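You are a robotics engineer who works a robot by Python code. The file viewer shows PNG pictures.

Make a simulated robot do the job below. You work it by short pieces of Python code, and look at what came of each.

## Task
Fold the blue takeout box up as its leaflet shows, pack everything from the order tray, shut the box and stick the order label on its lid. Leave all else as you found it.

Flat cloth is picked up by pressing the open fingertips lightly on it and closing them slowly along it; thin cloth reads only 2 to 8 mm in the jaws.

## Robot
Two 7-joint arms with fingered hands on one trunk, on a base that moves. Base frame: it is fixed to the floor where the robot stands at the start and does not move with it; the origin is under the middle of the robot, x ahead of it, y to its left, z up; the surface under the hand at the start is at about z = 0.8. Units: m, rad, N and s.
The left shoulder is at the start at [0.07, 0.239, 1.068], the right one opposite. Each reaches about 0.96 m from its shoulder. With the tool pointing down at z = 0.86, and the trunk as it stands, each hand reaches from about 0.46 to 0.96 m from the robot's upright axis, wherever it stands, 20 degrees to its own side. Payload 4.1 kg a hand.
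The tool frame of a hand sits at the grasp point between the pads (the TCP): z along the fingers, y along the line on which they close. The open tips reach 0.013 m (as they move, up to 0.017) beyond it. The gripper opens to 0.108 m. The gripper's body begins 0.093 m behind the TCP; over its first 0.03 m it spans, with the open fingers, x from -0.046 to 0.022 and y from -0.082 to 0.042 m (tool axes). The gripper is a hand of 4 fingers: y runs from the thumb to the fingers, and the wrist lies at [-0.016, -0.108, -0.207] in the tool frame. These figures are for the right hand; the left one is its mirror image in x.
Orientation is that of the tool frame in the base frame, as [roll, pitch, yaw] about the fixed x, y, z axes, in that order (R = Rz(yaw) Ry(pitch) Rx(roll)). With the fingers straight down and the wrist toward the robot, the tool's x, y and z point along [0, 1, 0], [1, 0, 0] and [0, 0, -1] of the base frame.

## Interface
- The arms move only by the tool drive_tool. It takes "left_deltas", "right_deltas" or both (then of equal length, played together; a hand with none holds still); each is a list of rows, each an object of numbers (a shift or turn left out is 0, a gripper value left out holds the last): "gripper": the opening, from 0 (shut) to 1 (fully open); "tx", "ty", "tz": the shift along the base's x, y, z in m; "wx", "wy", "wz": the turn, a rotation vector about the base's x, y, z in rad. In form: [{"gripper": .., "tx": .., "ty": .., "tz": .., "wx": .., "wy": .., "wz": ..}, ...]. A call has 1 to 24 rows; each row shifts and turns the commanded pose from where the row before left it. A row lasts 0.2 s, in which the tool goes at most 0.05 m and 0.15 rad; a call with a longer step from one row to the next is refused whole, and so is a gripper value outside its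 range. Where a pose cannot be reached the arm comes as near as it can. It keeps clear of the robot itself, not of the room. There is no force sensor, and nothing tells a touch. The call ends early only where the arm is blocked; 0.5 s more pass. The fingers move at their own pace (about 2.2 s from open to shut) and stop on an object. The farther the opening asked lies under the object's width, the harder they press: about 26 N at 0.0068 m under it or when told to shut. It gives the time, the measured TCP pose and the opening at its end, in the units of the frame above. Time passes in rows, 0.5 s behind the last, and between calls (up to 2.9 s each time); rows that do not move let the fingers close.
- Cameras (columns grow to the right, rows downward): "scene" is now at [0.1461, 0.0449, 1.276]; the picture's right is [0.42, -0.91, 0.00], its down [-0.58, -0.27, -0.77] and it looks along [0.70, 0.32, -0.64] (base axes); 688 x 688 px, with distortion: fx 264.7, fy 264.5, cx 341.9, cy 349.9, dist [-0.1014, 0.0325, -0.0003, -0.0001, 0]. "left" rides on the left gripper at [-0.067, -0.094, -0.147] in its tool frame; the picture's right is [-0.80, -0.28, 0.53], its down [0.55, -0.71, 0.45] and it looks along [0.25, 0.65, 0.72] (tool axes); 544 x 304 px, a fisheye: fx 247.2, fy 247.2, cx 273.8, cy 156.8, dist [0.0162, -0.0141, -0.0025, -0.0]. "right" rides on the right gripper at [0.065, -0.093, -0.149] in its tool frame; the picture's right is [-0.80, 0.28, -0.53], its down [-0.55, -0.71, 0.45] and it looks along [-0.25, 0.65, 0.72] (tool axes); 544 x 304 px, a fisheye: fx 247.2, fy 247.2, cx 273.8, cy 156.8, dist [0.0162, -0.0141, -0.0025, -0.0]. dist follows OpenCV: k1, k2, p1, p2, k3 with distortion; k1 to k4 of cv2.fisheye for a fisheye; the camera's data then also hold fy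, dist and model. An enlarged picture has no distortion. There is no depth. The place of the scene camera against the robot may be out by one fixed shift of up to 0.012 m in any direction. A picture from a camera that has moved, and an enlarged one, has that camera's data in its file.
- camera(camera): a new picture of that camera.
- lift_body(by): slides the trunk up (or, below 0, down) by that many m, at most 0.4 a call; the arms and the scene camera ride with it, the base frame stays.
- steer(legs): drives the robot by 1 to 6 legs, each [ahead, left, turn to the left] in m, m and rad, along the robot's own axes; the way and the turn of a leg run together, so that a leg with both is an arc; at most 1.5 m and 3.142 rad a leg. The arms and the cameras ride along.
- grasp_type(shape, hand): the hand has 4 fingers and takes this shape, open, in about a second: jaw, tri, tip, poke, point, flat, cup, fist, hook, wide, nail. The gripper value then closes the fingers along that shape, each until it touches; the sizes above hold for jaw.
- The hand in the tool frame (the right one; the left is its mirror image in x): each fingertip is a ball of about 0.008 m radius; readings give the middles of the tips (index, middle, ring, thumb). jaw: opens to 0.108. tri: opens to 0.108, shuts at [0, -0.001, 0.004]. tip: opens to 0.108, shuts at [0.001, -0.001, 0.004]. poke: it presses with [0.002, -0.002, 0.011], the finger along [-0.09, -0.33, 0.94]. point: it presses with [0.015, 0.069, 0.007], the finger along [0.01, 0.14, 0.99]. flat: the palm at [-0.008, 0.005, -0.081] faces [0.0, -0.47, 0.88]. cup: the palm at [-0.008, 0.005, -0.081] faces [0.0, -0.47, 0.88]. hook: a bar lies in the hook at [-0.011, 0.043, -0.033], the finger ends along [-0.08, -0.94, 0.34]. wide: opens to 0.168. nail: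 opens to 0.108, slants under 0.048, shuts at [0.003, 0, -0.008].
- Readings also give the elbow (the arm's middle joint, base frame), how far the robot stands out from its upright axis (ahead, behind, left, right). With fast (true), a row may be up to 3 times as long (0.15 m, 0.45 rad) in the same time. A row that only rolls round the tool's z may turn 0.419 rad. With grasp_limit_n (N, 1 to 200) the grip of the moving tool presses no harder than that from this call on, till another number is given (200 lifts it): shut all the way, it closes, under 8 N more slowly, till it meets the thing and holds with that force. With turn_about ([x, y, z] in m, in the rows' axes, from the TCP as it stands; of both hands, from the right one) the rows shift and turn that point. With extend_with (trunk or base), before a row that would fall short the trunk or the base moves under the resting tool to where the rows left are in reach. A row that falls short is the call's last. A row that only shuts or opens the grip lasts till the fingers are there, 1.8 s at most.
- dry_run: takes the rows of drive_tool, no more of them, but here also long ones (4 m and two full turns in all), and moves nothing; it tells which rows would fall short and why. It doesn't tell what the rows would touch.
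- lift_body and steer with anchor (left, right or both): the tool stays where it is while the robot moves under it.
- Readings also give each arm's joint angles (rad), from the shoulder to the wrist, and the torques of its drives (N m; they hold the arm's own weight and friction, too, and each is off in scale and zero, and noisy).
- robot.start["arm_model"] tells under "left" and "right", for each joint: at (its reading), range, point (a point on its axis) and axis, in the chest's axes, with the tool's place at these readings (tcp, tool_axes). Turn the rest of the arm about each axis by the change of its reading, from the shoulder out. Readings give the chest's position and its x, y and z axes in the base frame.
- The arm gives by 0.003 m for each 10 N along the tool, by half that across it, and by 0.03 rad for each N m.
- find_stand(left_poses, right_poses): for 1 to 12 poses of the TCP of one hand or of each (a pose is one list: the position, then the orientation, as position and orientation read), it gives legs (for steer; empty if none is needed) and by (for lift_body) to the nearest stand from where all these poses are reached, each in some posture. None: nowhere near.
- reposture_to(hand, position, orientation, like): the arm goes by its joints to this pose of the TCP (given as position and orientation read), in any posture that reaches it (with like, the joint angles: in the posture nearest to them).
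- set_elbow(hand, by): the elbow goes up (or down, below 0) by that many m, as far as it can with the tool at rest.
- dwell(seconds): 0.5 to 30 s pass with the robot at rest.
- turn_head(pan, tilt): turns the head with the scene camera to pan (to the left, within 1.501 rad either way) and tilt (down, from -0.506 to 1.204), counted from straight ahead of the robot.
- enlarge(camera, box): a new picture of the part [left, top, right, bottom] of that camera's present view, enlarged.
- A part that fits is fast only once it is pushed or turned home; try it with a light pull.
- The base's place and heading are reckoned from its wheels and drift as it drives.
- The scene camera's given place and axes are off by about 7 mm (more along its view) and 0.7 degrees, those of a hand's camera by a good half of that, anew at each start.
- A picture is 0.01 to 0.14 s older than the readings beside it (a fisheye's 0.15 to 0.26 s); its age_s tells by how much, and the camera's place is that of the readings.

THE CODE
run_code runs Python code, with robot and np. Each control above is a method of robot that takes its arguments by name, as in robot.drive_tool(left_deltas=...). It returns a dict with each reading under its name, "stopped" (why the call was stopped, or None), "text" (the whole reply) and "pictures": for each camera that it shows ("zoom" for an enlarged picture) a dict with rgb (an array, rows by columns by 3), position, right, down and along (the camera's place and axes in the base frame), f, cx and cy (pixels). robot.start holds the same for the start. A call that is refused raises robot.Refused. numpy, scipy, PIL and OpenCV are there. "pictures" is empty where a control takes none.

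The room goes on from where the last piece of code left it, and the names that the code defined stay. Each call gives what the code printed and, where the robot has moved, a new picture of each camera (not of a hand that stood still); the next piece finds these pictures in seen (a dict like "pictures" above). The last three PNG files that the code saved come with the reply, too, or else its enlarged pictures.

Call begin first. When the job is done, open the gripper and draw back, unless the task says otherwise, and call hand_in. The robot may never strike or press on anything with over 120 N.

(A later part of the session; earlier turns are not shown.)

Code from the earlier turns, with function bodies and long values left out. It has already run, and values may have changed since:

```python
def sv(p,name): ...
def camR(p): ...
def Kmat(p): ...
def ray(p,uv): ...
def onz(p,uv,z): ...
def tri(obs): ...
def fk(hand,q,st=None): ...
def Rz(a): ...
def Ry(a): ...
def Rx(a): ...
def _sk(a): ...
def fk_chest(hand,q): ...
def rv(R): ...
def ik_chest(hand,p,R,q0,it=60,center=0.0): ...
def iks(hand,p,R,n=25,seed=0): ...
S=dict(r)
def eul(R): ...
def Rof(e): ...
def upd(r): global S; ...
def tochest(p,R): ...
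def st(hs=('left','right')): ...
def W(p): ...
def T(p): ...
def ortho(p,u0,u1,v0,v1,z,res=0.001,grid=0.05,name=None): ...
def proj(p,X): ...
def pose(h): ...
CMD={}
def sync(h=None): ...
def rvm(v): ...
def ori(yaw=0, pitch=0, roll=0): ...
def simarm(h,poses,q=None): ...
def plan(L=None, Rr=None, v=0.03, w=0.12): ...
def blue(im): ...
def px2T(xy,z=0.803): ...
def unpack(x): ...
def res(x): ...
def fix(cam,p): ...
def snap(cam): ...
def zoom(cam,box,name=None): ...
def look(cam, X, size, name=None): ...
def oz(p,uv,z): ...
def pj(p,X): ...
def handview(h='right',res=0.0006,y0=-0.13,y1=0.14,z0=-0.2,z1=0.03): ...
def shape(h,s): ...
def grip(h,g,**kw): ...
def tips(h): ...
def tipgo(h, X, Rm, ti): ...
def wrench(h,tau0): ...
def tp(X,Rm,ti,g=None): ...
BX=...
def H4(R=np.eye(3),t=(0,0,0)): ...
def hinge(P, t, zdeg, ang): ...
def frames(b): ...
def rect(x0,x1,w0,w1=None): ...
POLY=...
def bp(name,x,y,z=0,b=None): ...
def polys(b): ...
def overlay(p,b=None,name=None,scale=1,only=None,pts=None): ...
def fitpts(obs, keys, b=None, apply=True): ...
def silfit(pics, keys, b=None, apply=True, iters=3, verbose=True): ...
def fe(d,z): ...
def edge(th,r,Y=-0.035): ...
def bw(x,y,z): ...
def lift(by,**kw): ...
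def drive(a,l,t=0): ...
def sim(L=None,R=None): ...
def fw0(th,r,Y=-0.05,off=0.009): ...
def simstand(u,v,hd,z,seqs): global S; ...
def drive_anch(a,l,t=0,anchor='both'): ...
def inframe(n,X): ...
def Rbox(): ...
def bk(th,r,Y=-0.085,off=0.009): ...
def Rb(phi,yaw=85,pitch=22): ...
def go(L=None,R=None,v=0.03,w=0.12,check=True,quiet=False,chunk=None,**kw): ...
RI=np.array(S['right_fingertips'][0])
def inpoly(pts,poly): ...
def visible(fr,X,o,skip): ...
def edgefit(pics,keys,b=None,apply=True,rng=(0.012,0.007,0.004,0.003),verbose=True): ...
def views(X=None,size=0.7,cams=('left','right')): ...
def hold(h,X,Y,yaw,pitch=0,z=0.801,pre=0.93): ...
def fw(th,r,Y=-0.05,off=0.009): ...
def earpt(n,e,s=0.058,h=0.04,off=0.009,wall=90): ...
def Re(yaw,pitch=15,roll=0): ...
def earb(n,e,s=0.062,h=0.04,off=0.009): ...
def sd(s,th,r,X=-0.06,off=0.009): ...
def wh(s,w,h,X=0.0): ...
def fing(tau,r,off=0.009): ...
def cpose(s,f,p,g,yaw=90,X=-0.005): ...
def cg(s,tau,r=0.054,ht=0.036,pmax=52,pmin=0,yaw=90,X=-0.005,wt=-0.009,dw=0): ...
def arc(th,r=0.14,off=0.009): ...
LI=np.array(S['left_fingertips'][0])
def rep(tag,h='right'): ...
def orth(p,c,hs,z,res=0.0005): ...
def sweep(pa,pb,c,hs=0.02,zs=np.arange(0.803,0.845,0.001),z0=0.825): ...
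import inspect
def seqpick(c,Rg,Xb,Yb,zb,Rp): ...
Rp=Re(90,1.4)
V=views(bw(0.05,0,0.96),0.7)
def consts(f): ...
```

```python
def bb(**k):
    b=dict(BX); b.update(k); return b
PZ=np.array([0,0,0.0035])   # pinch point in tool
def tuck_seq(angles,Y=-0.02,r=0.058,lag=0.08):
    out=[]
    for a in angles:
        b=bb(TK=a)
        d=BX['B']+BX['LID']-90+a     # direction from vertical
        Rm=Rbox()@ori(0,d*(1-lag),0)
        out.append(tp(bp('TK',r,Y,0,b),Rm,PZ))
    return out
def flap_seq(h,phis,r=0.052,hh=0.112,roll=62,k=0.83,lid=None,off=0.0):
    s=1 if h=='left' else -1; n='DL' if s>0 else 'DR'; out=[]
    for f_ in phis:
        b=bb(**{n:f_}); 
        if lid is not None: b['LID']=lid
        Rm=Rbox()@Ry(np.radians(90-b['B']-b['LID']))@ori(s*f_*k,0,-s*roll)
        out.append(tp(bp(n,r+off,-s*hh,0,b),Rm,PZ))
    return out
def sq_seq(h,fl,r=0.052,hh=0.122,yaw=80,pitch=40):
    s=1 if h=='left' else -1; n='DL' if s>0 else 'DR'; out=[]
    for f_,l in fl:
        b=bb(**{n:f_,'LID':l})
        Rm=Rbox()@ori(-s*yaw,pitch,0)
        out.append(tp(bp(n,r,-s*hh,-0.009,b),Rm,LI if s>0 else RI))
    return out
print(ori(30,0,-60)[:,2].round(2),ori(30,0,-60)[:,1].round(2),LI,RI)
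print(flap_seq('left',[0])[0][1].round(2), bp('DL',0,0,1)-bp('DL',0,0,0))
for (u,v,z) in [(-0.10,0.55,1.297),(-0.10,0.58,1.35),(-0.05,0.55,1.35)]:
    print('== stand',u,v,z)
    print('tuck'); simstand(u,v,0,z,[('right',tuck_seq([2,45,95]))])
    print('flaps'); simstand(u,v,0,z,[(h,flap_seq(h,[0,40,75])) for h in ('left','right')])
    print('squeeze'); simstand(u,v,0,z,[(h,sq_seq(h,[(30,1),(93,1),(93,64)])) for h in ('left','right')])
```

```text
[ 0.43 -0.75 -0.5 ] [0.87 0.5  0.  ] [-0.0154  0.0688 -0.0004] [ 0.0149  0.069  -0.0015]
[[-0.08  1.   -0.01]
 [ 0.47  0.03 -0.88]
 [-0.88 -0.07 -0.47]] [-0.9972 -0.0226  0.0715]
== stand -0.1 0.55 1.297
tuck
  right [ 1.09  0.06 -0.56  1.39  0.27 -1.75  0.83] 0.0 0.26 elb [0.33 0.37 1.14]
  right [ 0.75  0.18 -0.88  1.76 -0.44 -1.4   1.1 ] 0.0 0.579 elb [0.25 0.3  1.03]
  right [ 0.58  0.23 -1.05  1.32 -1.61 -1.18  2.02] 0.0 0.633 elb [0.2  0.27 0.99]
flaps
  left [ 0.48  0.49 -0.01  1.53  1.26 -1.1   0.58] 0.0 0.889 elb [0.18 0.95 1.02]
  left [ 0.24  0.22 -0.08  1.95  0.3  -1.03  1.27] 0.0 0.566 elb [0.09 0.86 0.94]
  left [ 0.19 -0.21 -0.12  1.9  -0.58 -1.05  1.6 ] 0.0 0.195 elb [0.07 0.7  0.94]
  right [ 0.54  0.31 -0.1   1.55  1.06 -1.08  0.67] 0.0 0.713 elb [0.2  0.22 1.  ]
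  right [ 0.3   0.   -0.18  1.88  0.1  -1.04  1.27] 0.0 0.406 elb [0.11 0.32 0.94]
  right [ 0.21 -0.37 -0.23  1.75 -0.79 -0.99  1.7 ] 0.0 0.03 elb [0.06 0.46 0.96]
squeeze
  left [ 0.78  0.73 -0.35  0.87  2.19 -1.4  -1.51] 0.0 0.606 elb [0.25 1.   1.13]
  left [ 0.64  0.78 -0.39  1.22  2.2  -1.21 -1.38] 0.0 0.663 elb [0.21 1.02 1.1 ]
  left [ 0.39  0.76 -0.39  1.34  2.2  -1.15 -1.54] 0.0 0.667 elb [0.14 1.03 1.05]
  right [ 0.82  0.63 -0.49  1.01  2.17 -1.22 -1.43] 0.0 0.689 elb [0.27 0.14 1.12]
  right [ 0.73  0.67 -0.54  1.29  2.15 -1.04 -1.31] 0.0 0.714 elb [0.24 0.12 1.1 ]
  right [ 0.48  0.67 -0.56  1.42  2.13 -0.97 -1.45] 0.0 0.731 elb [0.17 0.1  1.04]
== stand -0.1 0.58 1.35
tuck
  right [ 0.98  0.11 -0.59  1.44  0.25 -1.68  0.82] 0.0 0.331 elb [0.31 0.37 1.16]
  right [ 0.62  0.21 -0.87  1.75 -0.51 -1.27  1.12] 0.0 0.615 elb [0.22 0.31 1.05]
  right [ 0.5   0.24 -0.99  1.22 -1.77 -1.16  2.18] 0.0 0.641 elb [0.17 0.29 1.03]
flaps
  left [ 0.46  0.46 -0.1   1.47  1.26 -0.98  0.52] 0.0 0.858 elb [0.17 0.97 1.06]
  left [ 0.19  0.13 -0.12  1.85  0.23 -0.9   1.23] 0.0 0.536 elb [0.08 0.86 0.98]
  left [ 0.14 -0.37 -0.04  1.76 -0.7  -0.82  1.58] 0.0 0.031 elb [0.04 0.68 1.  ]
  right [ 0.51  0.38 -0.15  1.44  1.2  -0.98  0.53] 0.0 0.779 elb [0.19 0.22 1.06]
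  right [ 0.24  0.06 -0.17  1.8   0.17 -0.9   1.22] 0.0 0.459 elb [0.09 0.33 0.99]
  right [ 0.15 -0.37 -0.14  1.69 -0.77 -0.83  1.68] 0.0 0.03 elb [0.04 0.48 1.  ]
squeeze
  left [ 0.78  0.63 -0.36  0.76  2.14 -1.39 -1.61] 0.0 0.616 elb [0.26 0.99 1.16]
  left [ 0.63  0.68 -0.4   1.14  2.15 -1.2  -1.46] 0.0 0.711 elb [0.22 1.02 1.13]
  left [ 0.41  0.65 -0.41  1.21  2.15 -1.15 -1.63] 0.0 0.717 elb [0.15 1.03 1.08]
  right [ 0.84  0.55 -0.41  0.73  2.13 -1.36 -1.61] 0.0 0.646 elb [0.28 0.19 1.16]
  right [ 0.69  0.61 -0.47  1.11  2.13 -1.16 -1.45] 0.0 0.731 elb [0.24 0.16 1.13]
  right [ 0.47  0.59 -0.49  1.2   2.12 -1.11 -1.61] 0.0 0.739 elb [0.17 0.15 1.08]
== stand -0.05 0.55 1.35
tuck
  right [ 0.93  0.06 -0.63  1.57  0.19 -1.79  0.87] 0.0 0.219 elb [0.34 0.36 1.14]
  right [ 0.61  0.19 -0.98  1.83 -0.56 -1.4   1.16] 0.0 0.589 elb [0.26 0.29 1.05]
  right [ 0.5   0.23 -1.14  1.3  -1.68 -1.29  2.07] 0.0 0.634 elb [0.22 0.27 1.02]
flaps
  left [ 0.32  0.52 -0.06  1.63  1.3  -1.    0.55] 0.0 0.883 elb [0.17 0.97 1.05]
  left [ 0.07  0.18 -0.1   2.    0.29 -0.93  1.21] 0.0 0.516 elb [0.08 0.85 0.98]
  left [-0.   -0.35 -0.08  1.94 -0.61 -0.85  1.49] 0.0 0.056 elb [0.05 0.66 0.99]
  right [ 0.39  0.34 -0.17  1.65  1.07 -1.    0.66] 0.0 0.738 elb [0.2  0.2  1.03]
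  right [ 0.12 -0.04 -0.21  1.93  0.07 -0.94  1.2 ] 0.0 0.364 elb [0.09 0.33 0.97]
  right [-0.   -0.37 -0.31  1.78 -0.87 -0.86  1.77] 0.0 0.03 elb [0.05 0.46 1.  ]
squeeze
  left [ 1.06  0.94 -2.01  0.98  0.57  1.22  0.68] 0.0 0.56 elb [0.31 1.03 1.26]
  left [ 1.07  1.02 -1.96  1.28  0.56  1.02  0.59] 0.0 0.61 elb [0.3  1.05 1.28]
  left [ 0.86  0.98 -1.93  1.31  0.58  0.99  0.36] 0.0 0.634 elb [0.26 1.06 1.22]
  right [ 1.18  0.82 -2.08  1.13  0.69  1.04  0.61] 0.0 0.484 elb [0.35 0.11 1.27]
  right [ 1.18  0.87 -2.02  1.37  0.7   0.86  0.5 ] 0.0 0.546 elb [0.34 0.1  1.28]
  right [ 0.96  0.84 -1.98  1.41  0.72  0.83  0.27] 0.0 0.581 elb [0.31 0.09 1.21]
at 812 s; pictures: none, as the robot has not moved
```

```python
Lh=[tp(bw(-0.04,0.1237,0.93),Re(-90,10,0),np.array([0,0,0.011])),tp(bw(-0.04,0.1237,0.886),Re(-90,10,0),np.array([0,0,0.011]))]
for (u,v,z) in [(-0.12,0.50,1.33),(-0.12,0.56,1.33)]:
    print('== stand',u,v,z)
    simstand(u,v,0,z,[('left',Lh),('right',tuck_seq([2,45,95]))])
    print('flaps'); simstand(u,v,0,z,[(h,flap_seq(h,[0,40,75])) for h in ('left','right')])
    print('squeeze'); simstand(u,v,0,z,[(h,sq_seq(h,[(30,1),(93,1),(93,64)],yaw=65)) for h in ('left','right')])
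print(T(S['left_elbow']),T(S['right_elbow']))
```

```text
== stand -0.12 0.5 1.33
  left [ 0.7   0.94 -0.75  1.6   1.85 -1.1  -1.08] 0.0 0.902 elb [0.18 1.01 1.18]
  left [ 0.67  0.89 -0.77  1.52  1.83 -1.08 -1.16] 0.0 0.922 elb [0.18 0.99 1.16]
  right [ 1.15 -0.02 -0.61  1.16  0.26 -1.59  0.87] 0.0 0.379 elb [0.3  0.36 1.19]
  right [ 0.79  0.09 -0.94  1.55 -0.49 -1.32  1.2 ] 0.0 0.491 elb [0.24 0.29 1.07]
  right [ 0.69  0.1  -1.15  1.04 -1.58 -1.28  2.14] 0.0 0.506 elb [0.21 0.28 1.04]
flaps
  left [ 0.54  0.56 -0.02  1.29  1.43 -1.07  0.37] 0.0 0.939 elb [0.17 0.92 1.07]
  left [ 0.24  0.33 -0.06  1.81  0.44 -0.89  1.23] 0.0 0.702 elb [0.07 0.86 0.99]
  left [ 0.2  -0.13 -0.02  1.82 -0.47 -0.95  1.59] 0.0 0.272 elb [0.05 0.68 0.97]
  right [ 0.59  0.25 -0.18  1.41  1.03 -0.97  0.64] 0.0 0.646 elb [0.2  0.2  1.04]
  right [ 0.32 -0.1  -0.2   1.71 -0.   -0.92  1.26] 0.0 0.3 elb [0.09 0.31 0.98]
  right [ 0.25 -0.37 -0.27  1.54 -0.92 -0.93  1.92] 0.0 0.03 elb [0.06 0.41 0.99]
squeeze
  left [ 1.04  0.98 -1.9   0.95  0.67  1.08  0.74] 0.0 0.662 elb [0.23 0.99 1.24]
  left [ 1.03  1.08 -1.83  1.28  0.67  0.87  0.61] 0.0 0.737 elb [0.21 1.02 1.26]
  left [ 0.8   1.05 -1.78  1.33  0.71  0.87  0.36] 0.0 0.787 elb [0.17 1.03 1.2 ]
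  right [ 1.19  0.81 -1.91  1.3   0.93  0.68  0.47] 0.0 0.651 elb [0.29 0.07 1.26]
  right [ 1.14  0.84 -1.78  1.5   1.01  0.49  0.29] 0.0 0.789 elb [0.28 0.06 1.25]
  right [ 0.87  0.81 -1.69  1.56  1.04  0.48  0.01] 0.0 0.874 elb [0.23 0.04 1.17]
== stand -0.12 0.56 1.33
  left [ 0.74  0.88 -0.83  1.66  1.77 -1.03 -0.95] 0.0 0.852 elb [0.2  1.05 1.17]
  left [ 0.71  0.83 -0.85  1.58  1.76 -1.01 -1.03] 0.0 0.934 elb [0.2  1.03 1.15]
  right [ 1.07  0.08 -0.58  1.32  0.28 -1.64  0.81] 0.0 0.363 elb [0.3  0.37 1.17]
  right [ 0.7   0.18 -0.87  1.68 -0.47 -1.28  1.12] 0.0 0.584 elb [0.22 0.31 1.05]
  right [ 0.57  0.21 -1.01  1.18 -1.7  -1.16  2.15] 0.0 0.611 elb [0.18 0.29 1.02]
flaps
  left [ 0.52  0.47 -0.06  1.39  1.3  -1.03  0.49] 0.0 0.876 elb [0.17 0.95 1.06]
  left [ 0.25  0.19 -0.09  1.83  0.28 -0.93  1.25] 0.0 0.594 elb [0.08 0.86 0.98]
  left [ 0.21 -0.27 -0.05  1.77 -0.63 -0.91  1.61] 0.0 0.129 elb [0.05 0.69 0.98]
  right [ 0.57  0.34 -0.14  1.4   1.15 -1.    0.56] 0.0 0.739 elb [0.19 0.22 1.05]
  right [ 0.31  0.03 -0.17  1.77  0.13 -0.93  1.25] 0.0 0.43 elb [0.09 0.32 0.97]
  right [ 0.23 -0.37 -0.15  1.64 -0.8  -0.88  1.73] 0.0 0.03 elb [0.05 0.47 0.99]
squeeze
  left [ 1.08  0.98 -1.89  1.14  0.72  0.91  0.65] 0.0 0.674 elb [0.24 1.05 1.26]
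  left [ 1.05  1.05 -1.81  1.41  0.76  0.72  0.51] 0.0 0.761 elb [0.22 1.07 1.26]
  left [ 0.81  1.02 -1.74  1.46  0.8   0.73  0.26] 0.0 0.822 elb [0.18 1.08 1.2 ]
  right [ 1.17  0.87 -1.94  1.22  0.83  0.79  0.56] 0.0 0.625 elb [0.27 0.11 1.26]
  right [ 1.13  0.92 -1.83  1.45  0.89  0.61  0.41] 0.0 0.733 elb [0.26 0.09 1.26]
  right [ 0.88  0.89 -1.76  1.51  0.92  0.6   0.15] 0.0 0.806 elb [0.22 0.08 1.19]
[0.123  0.9316 1.0277] [ 0.3316 -0.0162  1.1698]
at 812 s; pictures: none, as the robot has not moved
```

```python
lift(0.025)
drive(-0.073,0.082,0)
V=views(bw(0.05,0,0.96),0.7)
r=edgefit(V,['u','v','yaw','F','B','LID','TK','DL','DR'])
t0=tuck_seq([BX['TK']])[0]
print(t0[0])
Rl=Re(-90,10,0)
go(L=[(np.array([0.47,0.80,1.02]),Re(-50,10,0),0.0),tp(bw(-0.04,0.1237,0.93),Rl,np.array([0,0,0.011]),0.0)],
   R=[(np.array([0.45,0.50,1.12]),ori(20),0.4),(np.array([0.54,0.585,1.17]),t0[1],0.4),(t0[0]+np.array([0,0,0.055]),t0[1],0.4)])
V=views(bw(0.05,0,0.96),0.7)
r=edgefit(V,['u','v','yaw','F','B','LID','TK','DL','DR'])
overlay(V[0],name='a.png'); overlay(V[1],name='b.png',scale=2); overlay(V[2],name='c.png',scale=2)
print(tips('left'),tips('right'))
```

```text
lift [array([-0.0007,  0.0008,  0.0015]), array([ 0.0015, -0.0009,  0.0006])] [-0.1205, 0.419, 1.3181]
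base [-0.1172  0.5156] -0.11487234910593577
{'u': 0.5277, 'v': 0.6057, 'yaw': 1.2, 'F': 86.0, 'B': 89.1, 'LID': -5.6, 'TK': 5.4, 'DL': -3.0, 'DR': 0.9} n 665 inl 356
[0.6335 0.5879 1.1114]
elbow tucked [0.07 0.97 1.02]
left at [0.4864 0.7294 0.9417] err mm [ 1.3 -1.1  0.9] deg [-0.4  0.2  0.2] gap 0.0 elb [0.17 0.95 1.06]
right at [0.6321 0.587  1.1649] err mm [-1.4 -0.9 -1.5] deg [-0.3  0.2  0.3] gap 0.0434 elb [0.35 0.28 1.3 ]
{'u': 0.5276, 'v': 0.6062, 'yaw': 1.6, 'F': 85.0, 'B': 98.7, 'LID': -22.2, 'TK': 11.3, 'DL': -2.8, 'DR': 5.3} n 493 inl 313
[[0.4781 0.7222 0.9378]
 [0.4964 0.732  0.9396]
 [0.5142 0.7255 0.9414]
 [0.4846 0.7303 0.9412]] [[0.6614 0.5962 1.1603]
 [0.6611 0.5771 1.1606]
 [0.6622 0.5604 1.1648]
 [0.6022 0.5844 1.163 ]]
at 825 s; pictures: scene, right, left, a.png, b.png, c.png
```

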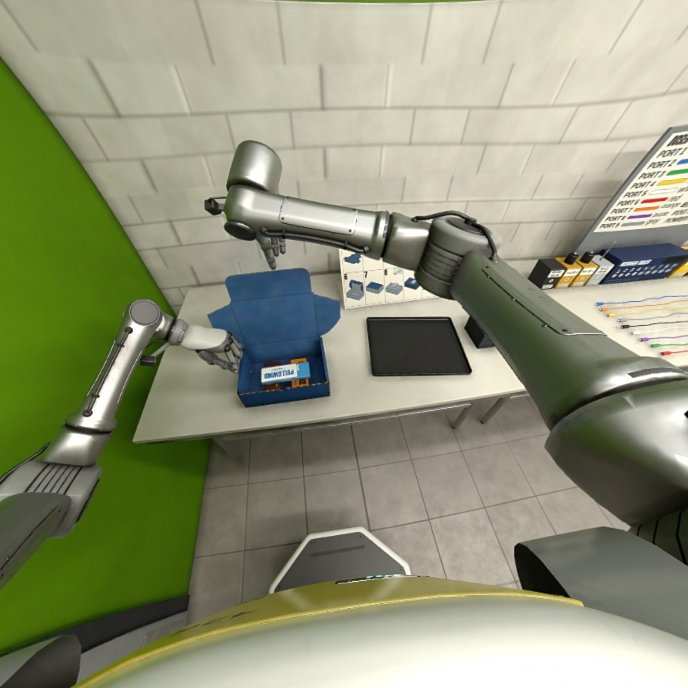

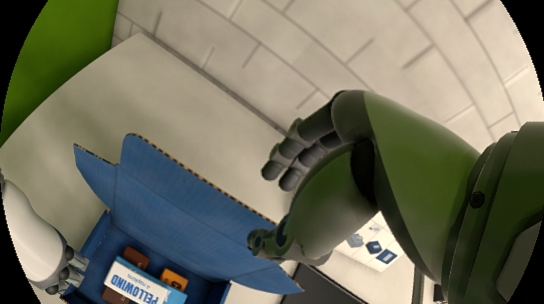

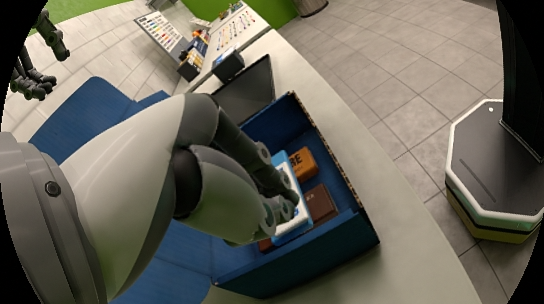

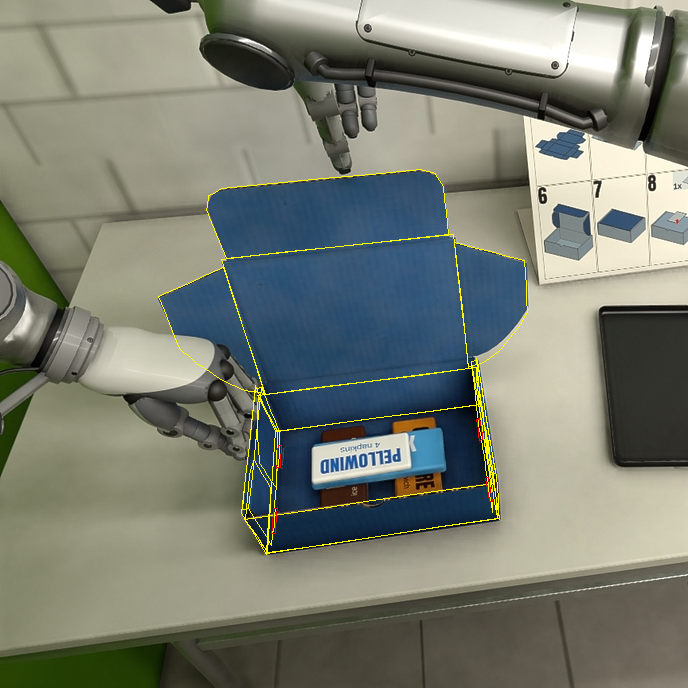

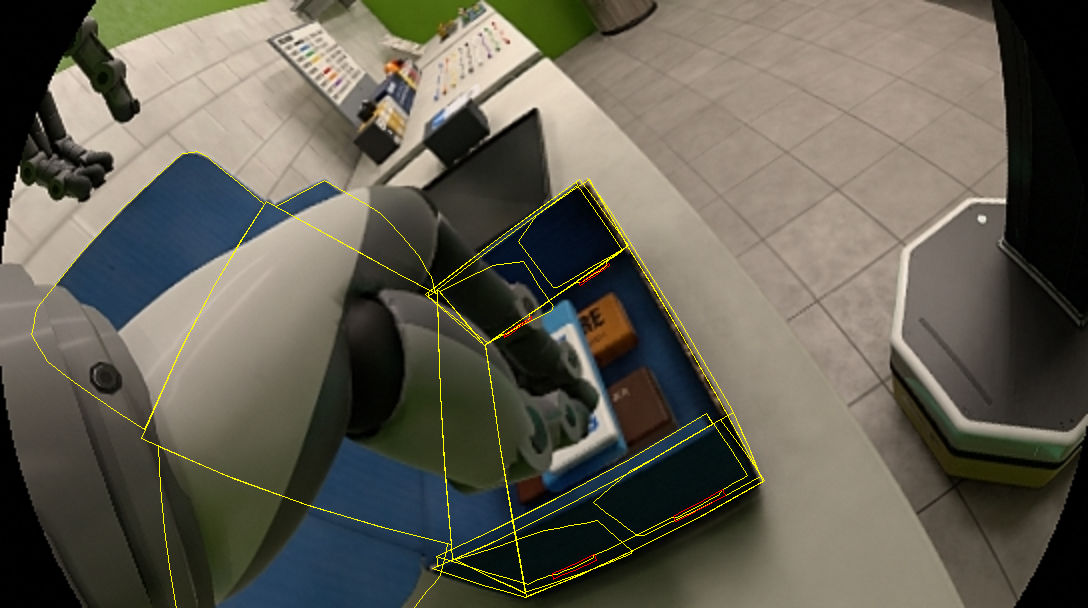

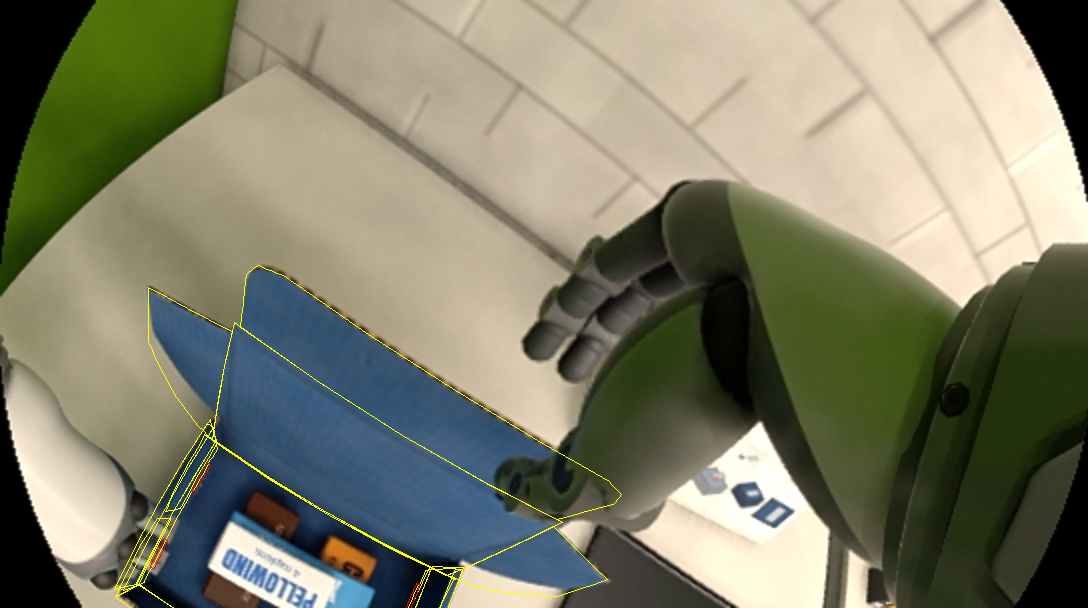

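```python
BX.update(F=85.2,B=85.2,LID=0.7,TK=2.3,DL=-0.2,DR=6.5,yaw=1.5)
r=edgefit(V,['u','v','yaw'])
overlay(V[0],name='a.png'); overlay(V[1],name='b.png',scale=2); overlay(V[2],name='c.png',scale=2)
print(edgefit(V,['LID','TK'],apply=False))
print(bp('TK',0.076,0,0))
```

```text
{'u': 0.5287, 'v': 0.6059, 'yaw': 1.6} n 553 inl 271
{'LID': -0.3, 'TK': 1.6} n 571 inl 263
{'LID': -0.3, 'TK': 1.6}
[0.6339 0.6088 1.1262]
at 825 s; pictures: a.png, b.png, c.png
```

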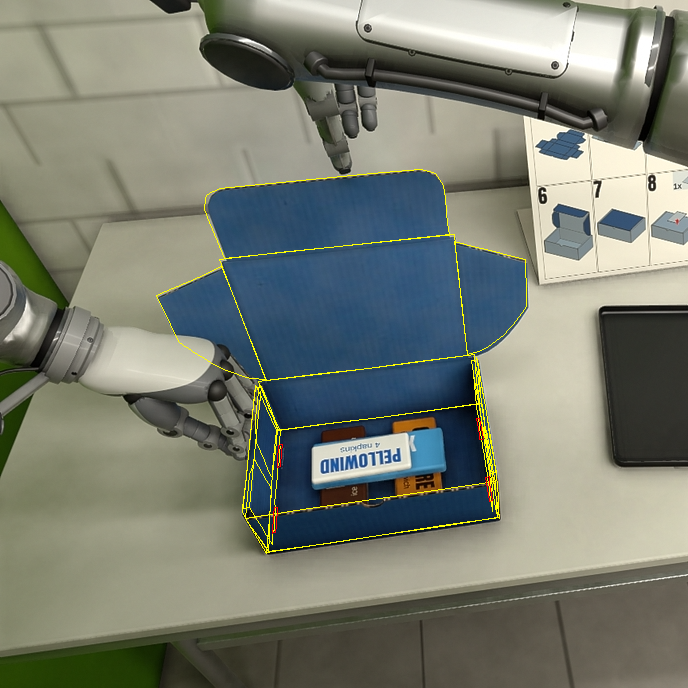

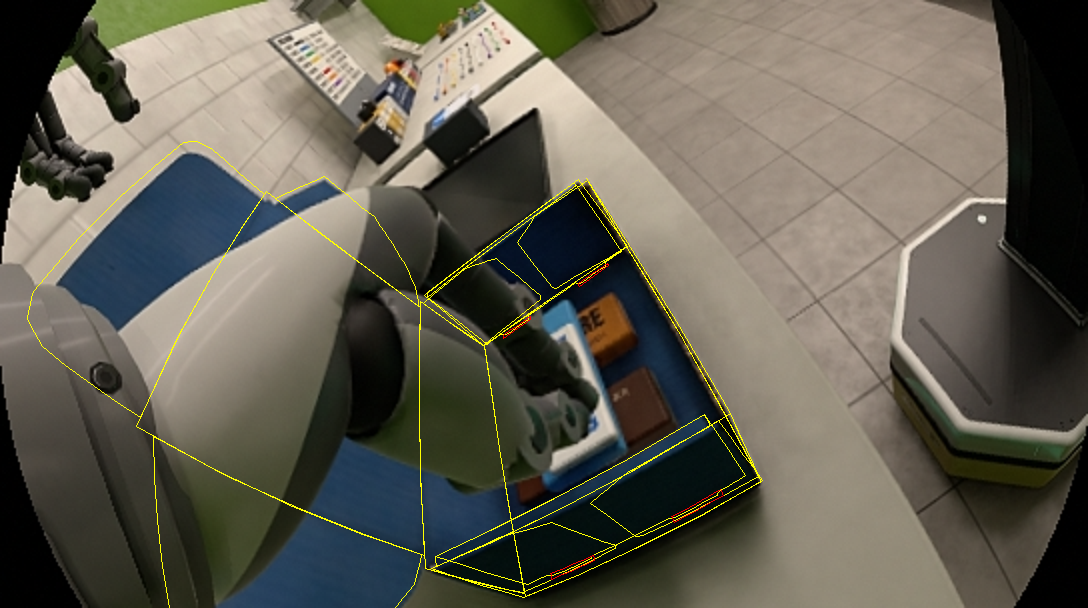

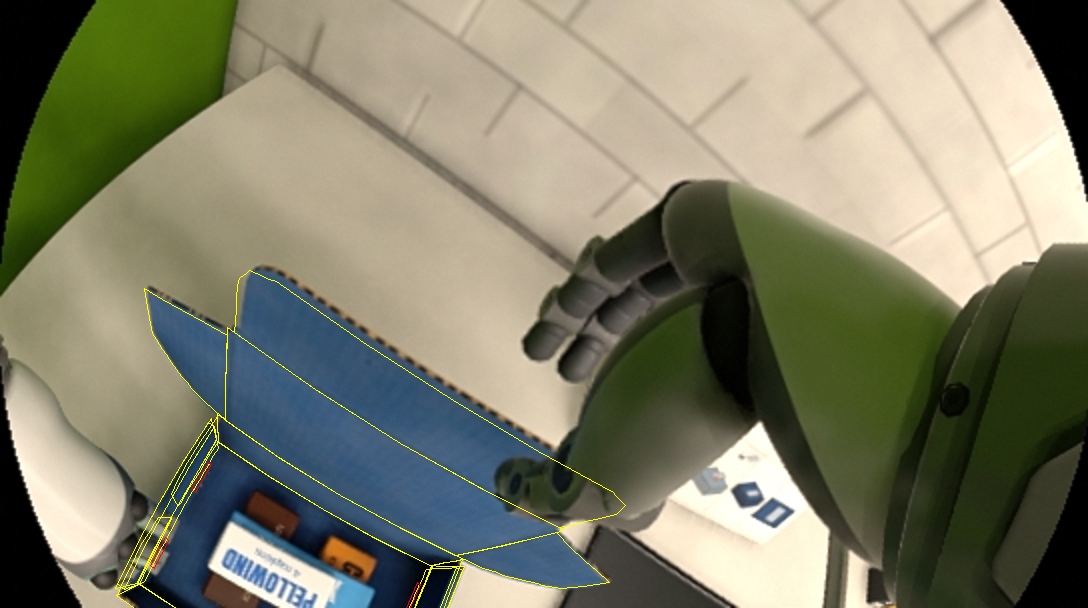

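```python
BX.update(LID=-0.3,TK=1.6)
pl_,Rl_=pose('left')[:2]
c=CMD['left']; print(c[0])
tl=bw(-0.04,0.1237,0.896)+np.array([0.0,0.001,0])-np.array([0,0,0])
p0=tp(bw(-0.04,0.1245,0.886),Rl,np.array([0,0,0.011]))[0]; print(p0)
t0=tuck_seq([BX['TK']])[0]
go(L=[(p0+np.array([0,0,0.012]),Rl),(p0+np.array([0,0,-0.001]),Rl)],R=[(t0[0]+np.array([0,0,0.02]),t0[1]),(t0[0],t0[1])],v=0.012)
print(tips('left'))
grip('right',0.0,grasp_limit_n=15)
upd(robot.dwell(seconds=0.5))
print(inframe('TK',tips('right')).round(4),S['right_finger_gap'])
V=views(bw(0.05,0,1.0),0.7)
overlay(V[0],name='a.png'); overlay(V[1],name='b.png',scale=2); overlay(V[2],name='c.png',scale=2)
```

```text
[0.4851 0.7304 0.9408]
[0.4852 0.7311 0.8968]
left at [0.4857 0.7314 0.8963] err mm [0.5 0.3 0.5] deg [-0.4  0.2  0.2] gap 0.0 elb [0.16 0.94 1.05]
right at [0.6377 0.588  1.1095] err mm [-1.  -0.9 -1.9] deg [-0.1 -0.4 -0.2] gap 0.0434 elb [0.35 0.29 1.27]
[[0.4768 0.7248 0.8924]
 [0.4958 0.734  0.8942]
 [0.5139 0.7292 0.8976]
 [0.484  0.7323 0.8958]]
[[ 0.0555 -0.0124 -0.0014]
 [ 0.0553 -0.0308 -0.0031]
 [ 0.059  -0.0499 -0.0028]
 [ 0.0555 -0.0194  0.012 ]] 0.0
at 832 s; pictures: scene, right, left, a.png, b.png, c.png
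```

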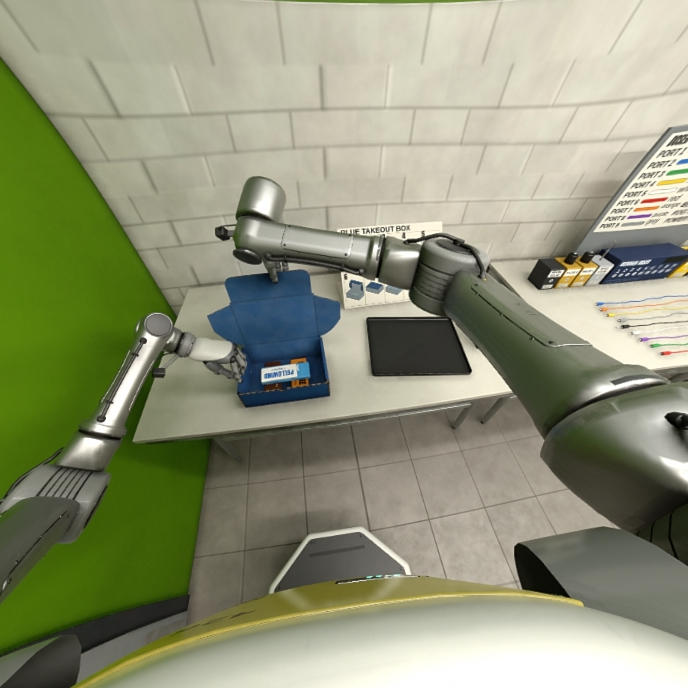

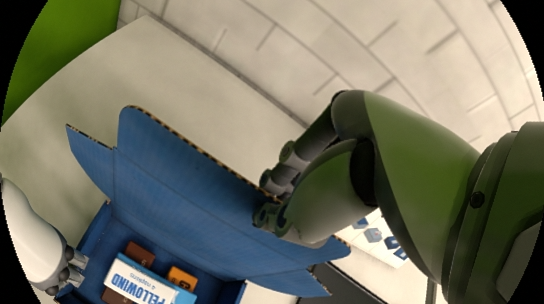

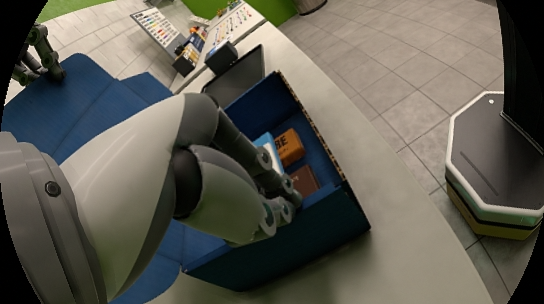

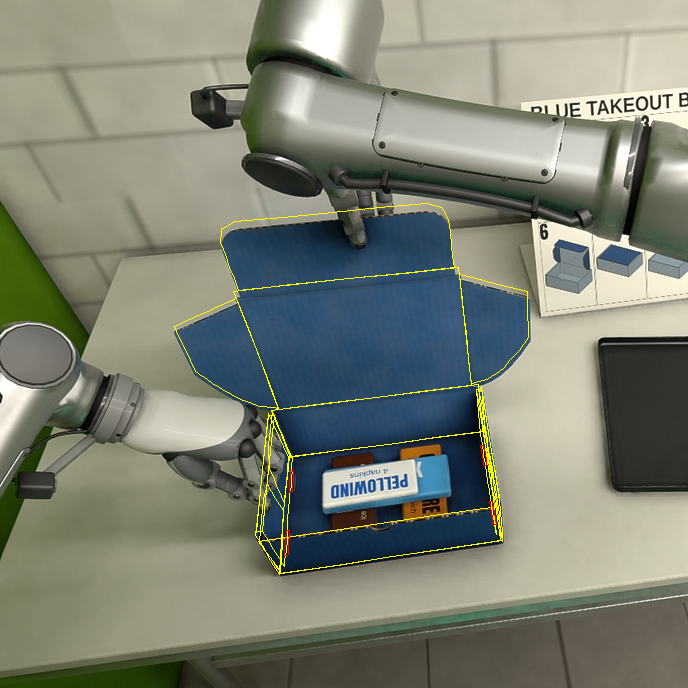

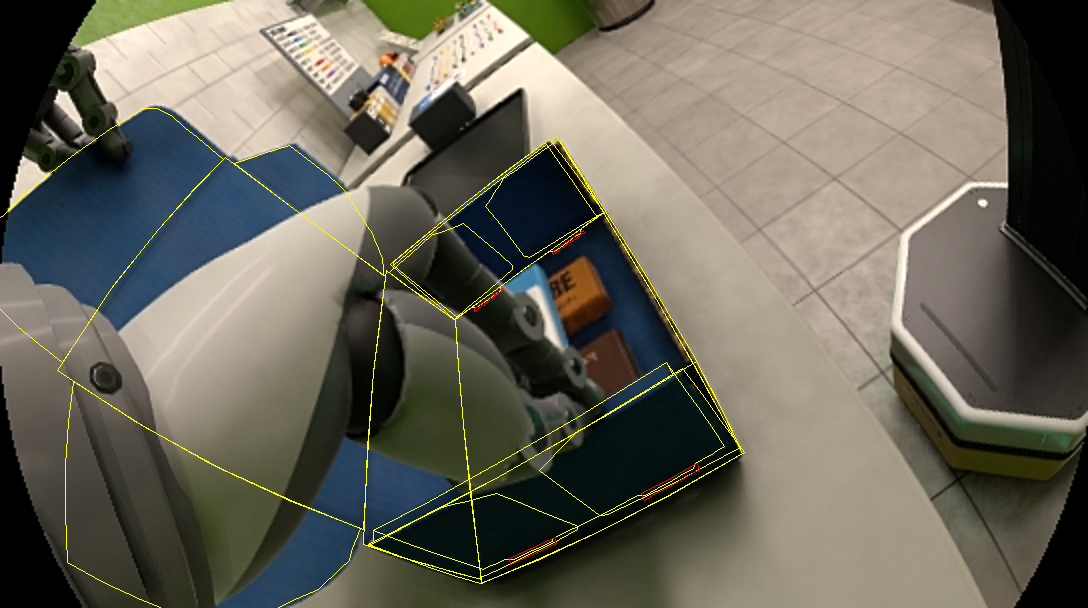

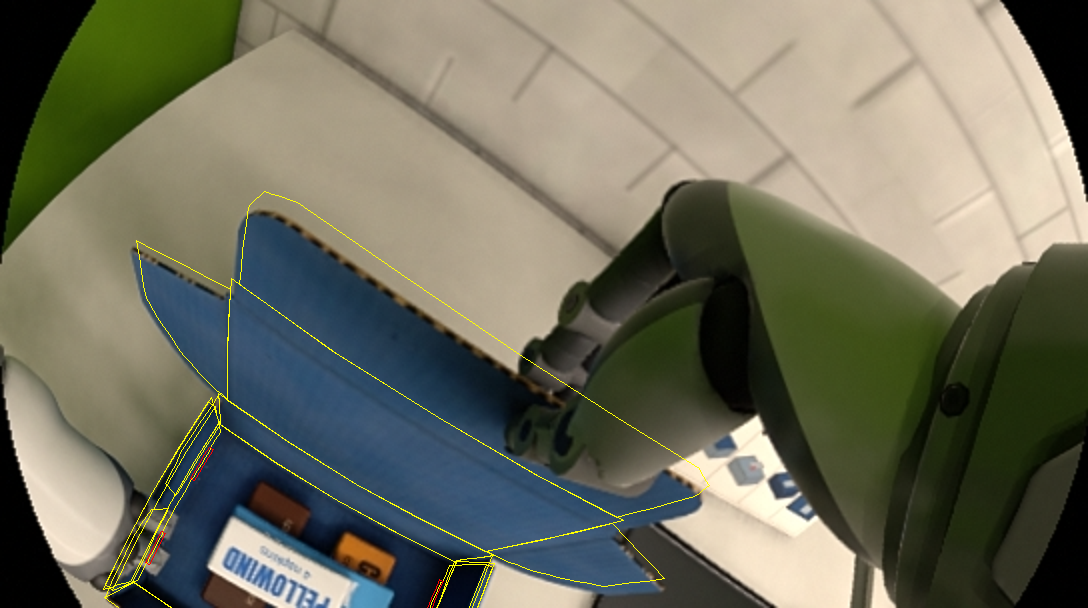

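```python
tt=tips('right'); P,Rm=pose('right')[:2]
pin=(tt[3]+(tt[0]+tt[1])/2)/2
PZ=(pin-P)@Rm; print(PZ, inframe('TK',pin))
go(L=[(CMD['left'][0]+np.array([0,0,-0.0015]),Rl)],v=0.01)
print(tips('left'))
sq=tuck_seq(np.arange(8,51,6),Y=-0.0205,r=0.0555,lag=0.06)
go(R=sq,v=0.01,w=0.08)
V=views(bw(0.05,0,1.0),0.7)
b=bb(TK=50)
print(edgefit(V,['LID','TK'],b=b,apply=False))
overlay(V[0],b=b,name='a.png'); overlay(V[1],b=b,name='b.png',scale=2); overlay(V[2],b=b,name='c.png',scale=2)
tt=tips('right'); P,Rm=pose('right')[:2]; print(((tt-P)@Rm).round(4))
```

```text
[ 0.0002 -0.0045  0.0037] [[ 0.0555 -0.0205  0.0049]]
left at [0.4869 0.7303 0.8971] err mm [ 1.7 -0.9  2.8] deg [-0.4  0.1  0.2] gap 0.0 elb [0.16 0.94 1.05]
[[0.4774 0.7245 0.8929]
 [0.4971 0.7323 0.8949]
 [0.514  0.7295 0.8967]
 [0.4854 0.7322 0.8946]]
right at [0.5929 0.5857 1.1   ] err mm [-3.8 -1.4  4.9] deg [-0.1 -0.4  0.4] gap 0.0 elb [0.32 0.23 1.19]
{'LID': 5.5, 'TK': 35.2} n 514 inl 243
{'LID': 5.5, 'TK': 35.2}
[[ 0.0067  0.0024  0.0048]
 [-0.009   0.0043  0.0042]
 [-0.0283  0.0045 -0.    ]
 [ 0.0013 -0.0103  0.0027]]
at 837 s; pictures: scene, right, a.png, b.png, c.png
```

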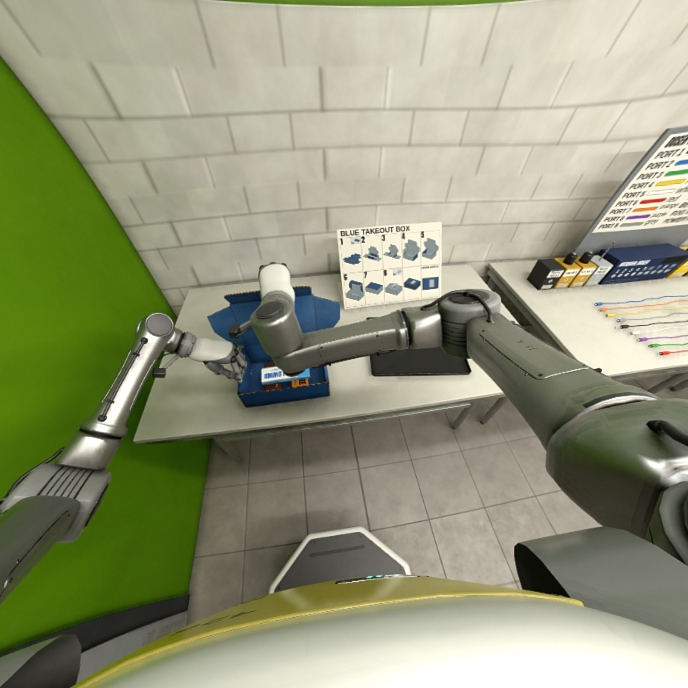

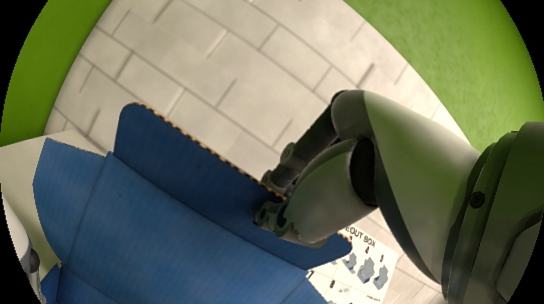

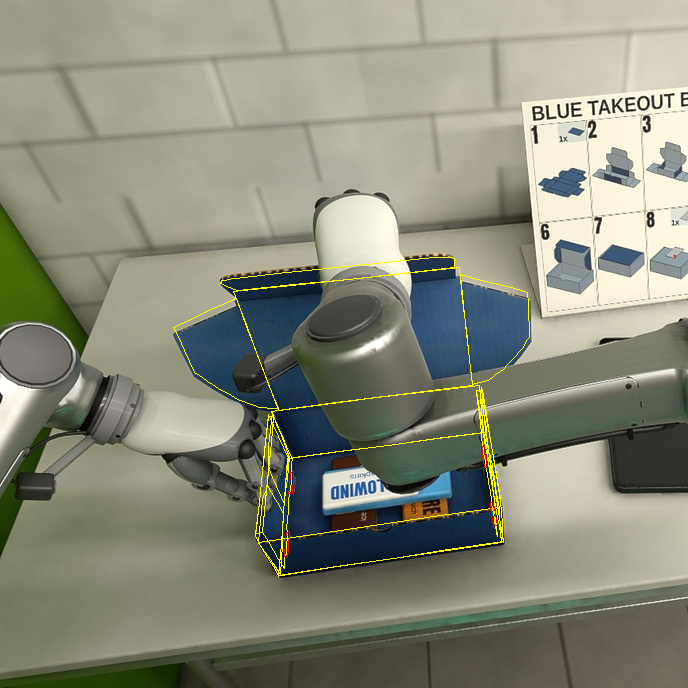

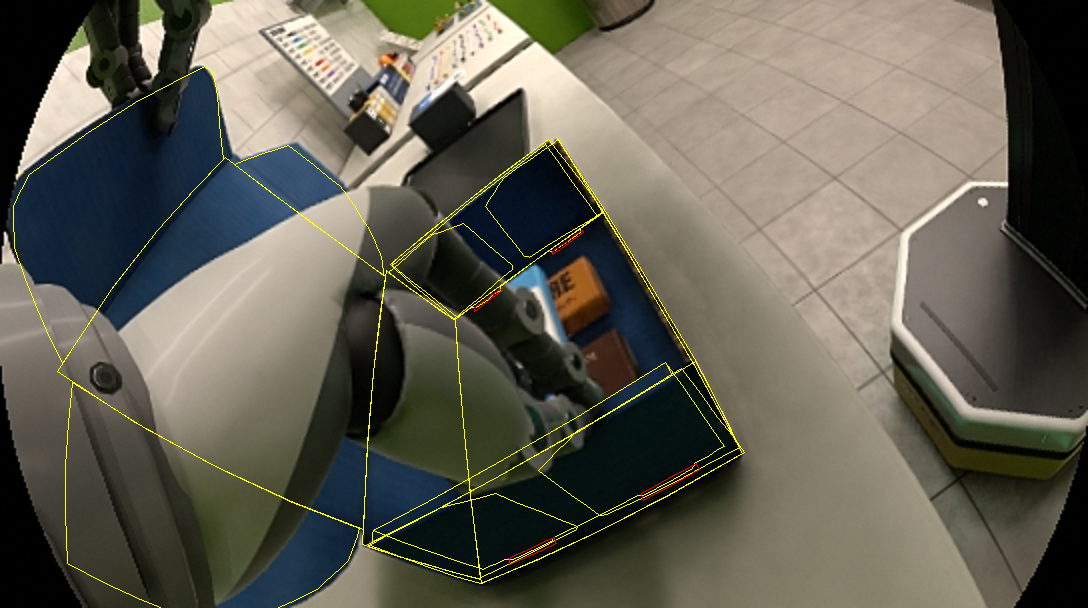

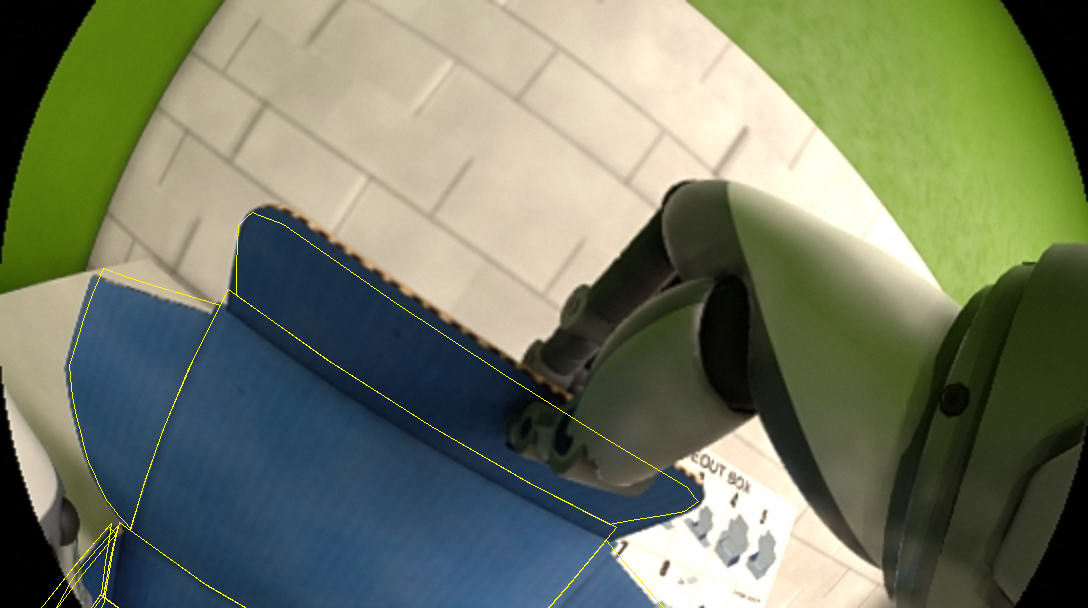

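```python
sq=tuck_seq(np.arange(56,81,6),Y=-0.0205,r=0.0555,lag=0.06)
go(R=sq,v=0.01,w=0.08)
V=views(bw(0.05,0,1.0),0.7)
b=bb(TK=78)
r=edgefit(V,['LID','TK'],b=b,apply=False)
b.update(r)
overlay(V[0],b=b,name='a.png'); overlay(V[1],b=b,name='b.png',scale=2); overlay(V[2],b=b,name='c.png',scale=2)
tt=tips('right'); P,Rm=pose('right')[:2]; print(((tt-P)@Rm).round(4))
pin=(tt[3]+(tt[0]+tt[1])/2)/2
q=pin-bp('LID',0,-0.02,0); d=np.hypot(q[0],q[2]); print('TK from reach',np.degrees(np.arccos((d*d-0.167**2-0.0555**2)/(2*0.167*0.0555))))
```

```text
right at [0.5779 0.5876 1.0719] err mm [-1.6  1.   1.9] deg [-0.3 -0.5 -0.2] gap 0.0 elb [0.3  0.25 1.14]
{'LID': -0.7, 'TK': 78.9} n 469 inl 186
[[ 0.0067  0.0024  0.0048]
 [-0.009   0.0043  0.0042]
 [-0.0283  0.0045  0.    ]
 [ 0.001  -0.0095  0.0024]]
TK from reach 75.79574201696055
at 839 s; pictures: scene, right, a.png, b.png, c.png
```

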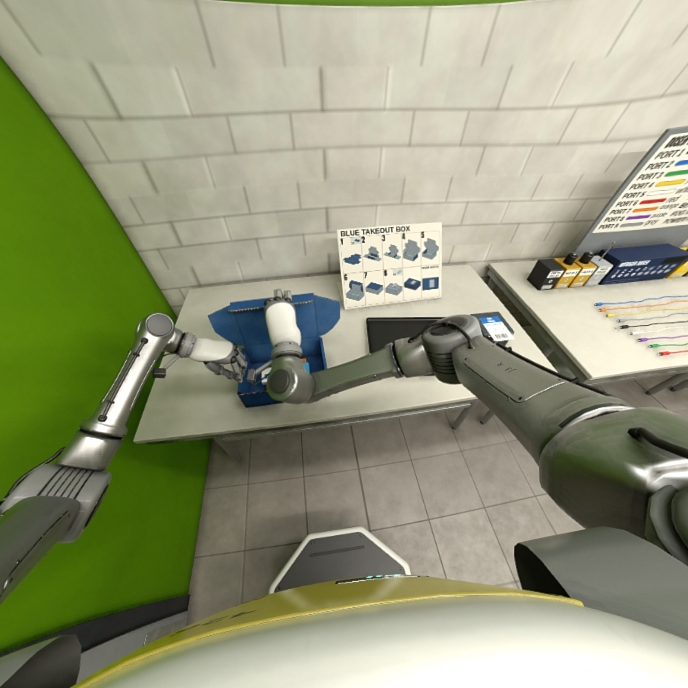

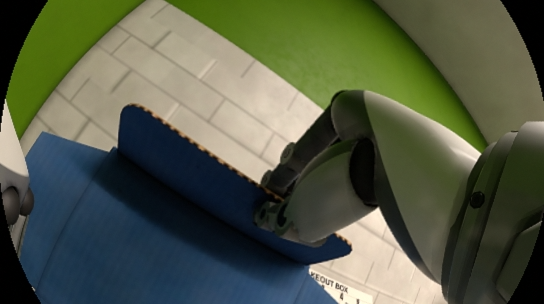

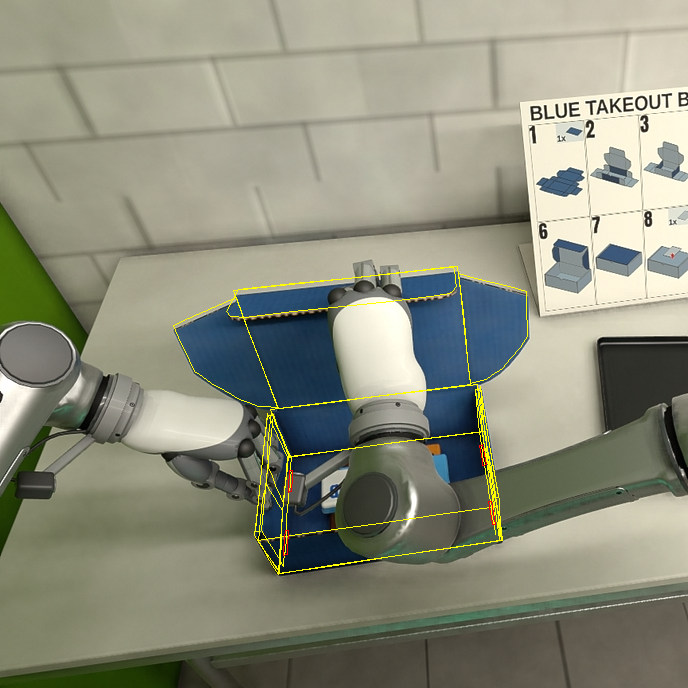

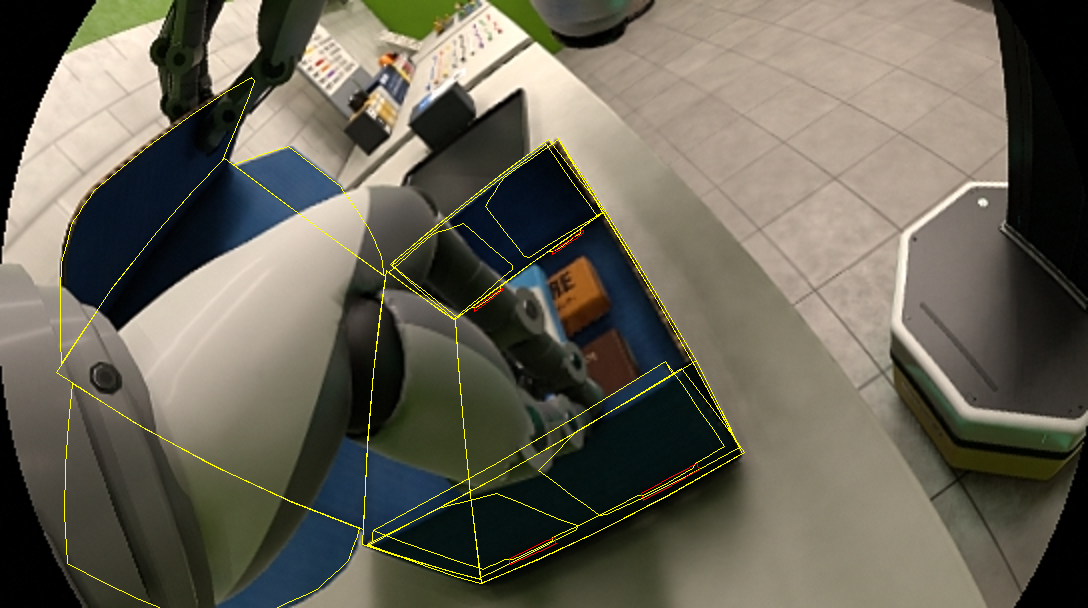

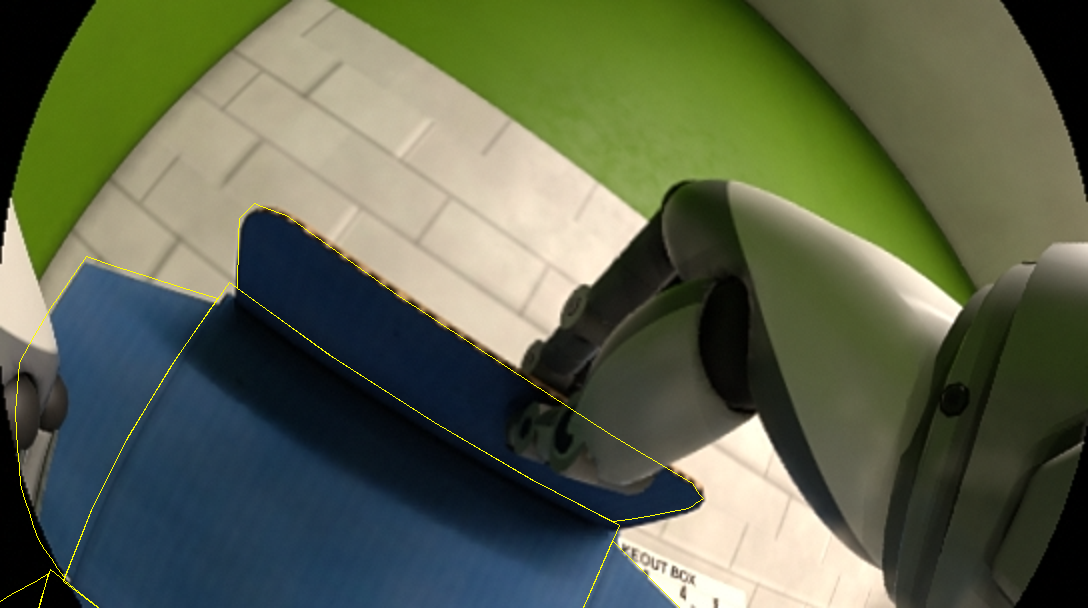

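```python
sq=tuck_seq([85,90,96],Y=-0.0205,r=0.0555,lag=0.08)
go(R=sq,v=0.01,w=0.08)
V=views(bw(0.05,0,1.0),0.7)
b=bb(TK=94)
r=edgefit(V,['LID','TK'],b=b,apply=False)
b.update(r)
overlay(V[0],b=b,name='a.png')
sq=tuck_seq([88,80,72,64,57],Y=-0.0205,r=0.0555,lag=0.04)
go(R=sq,v=0.015,w=0.1)
grip('right',0.45)
c=CMD['right']
go(R=[(c[0]-0.06*c[1][:,2],c[1])],v=0.02)
V=views(bw(0.05,0,1.0),0.7)
BX['TK']=56
r=edgefit(V,['LID','TK'])
overlay(V[1],name='b.png',scale=2); overlay(V[2],name='c.png',scale=2)
```

```text
right at [0.5737 0.5864 1.0538] err mm [-2.7 -0.1 -0.2] deg [-0.2 -0.5  0.2] gap 0.0 elb [0.29 0.27 1.12]
{'LID': -0.3, 'TK': 95.3} n 465 inl 195
right at [0.591  0.5854 1.0903] err mm [-0.4 -1.6  0.2] deg [-0.3  0.  -0.2] gap 0.0 elb [0.32 0.23 1.17]
right at [0.544  0.5845 1.1283] err mm [-1.6 -1.2 -0.5] deg [-0.2 -0.1 -0.2] gap 0.0488 elb [0.32 0.23 1.18]
{'LID': -1.7, 'TK': 61.8} n 421 inl 220
at 846 s; pictures: scene, right, a.png, b.png, c.png
```

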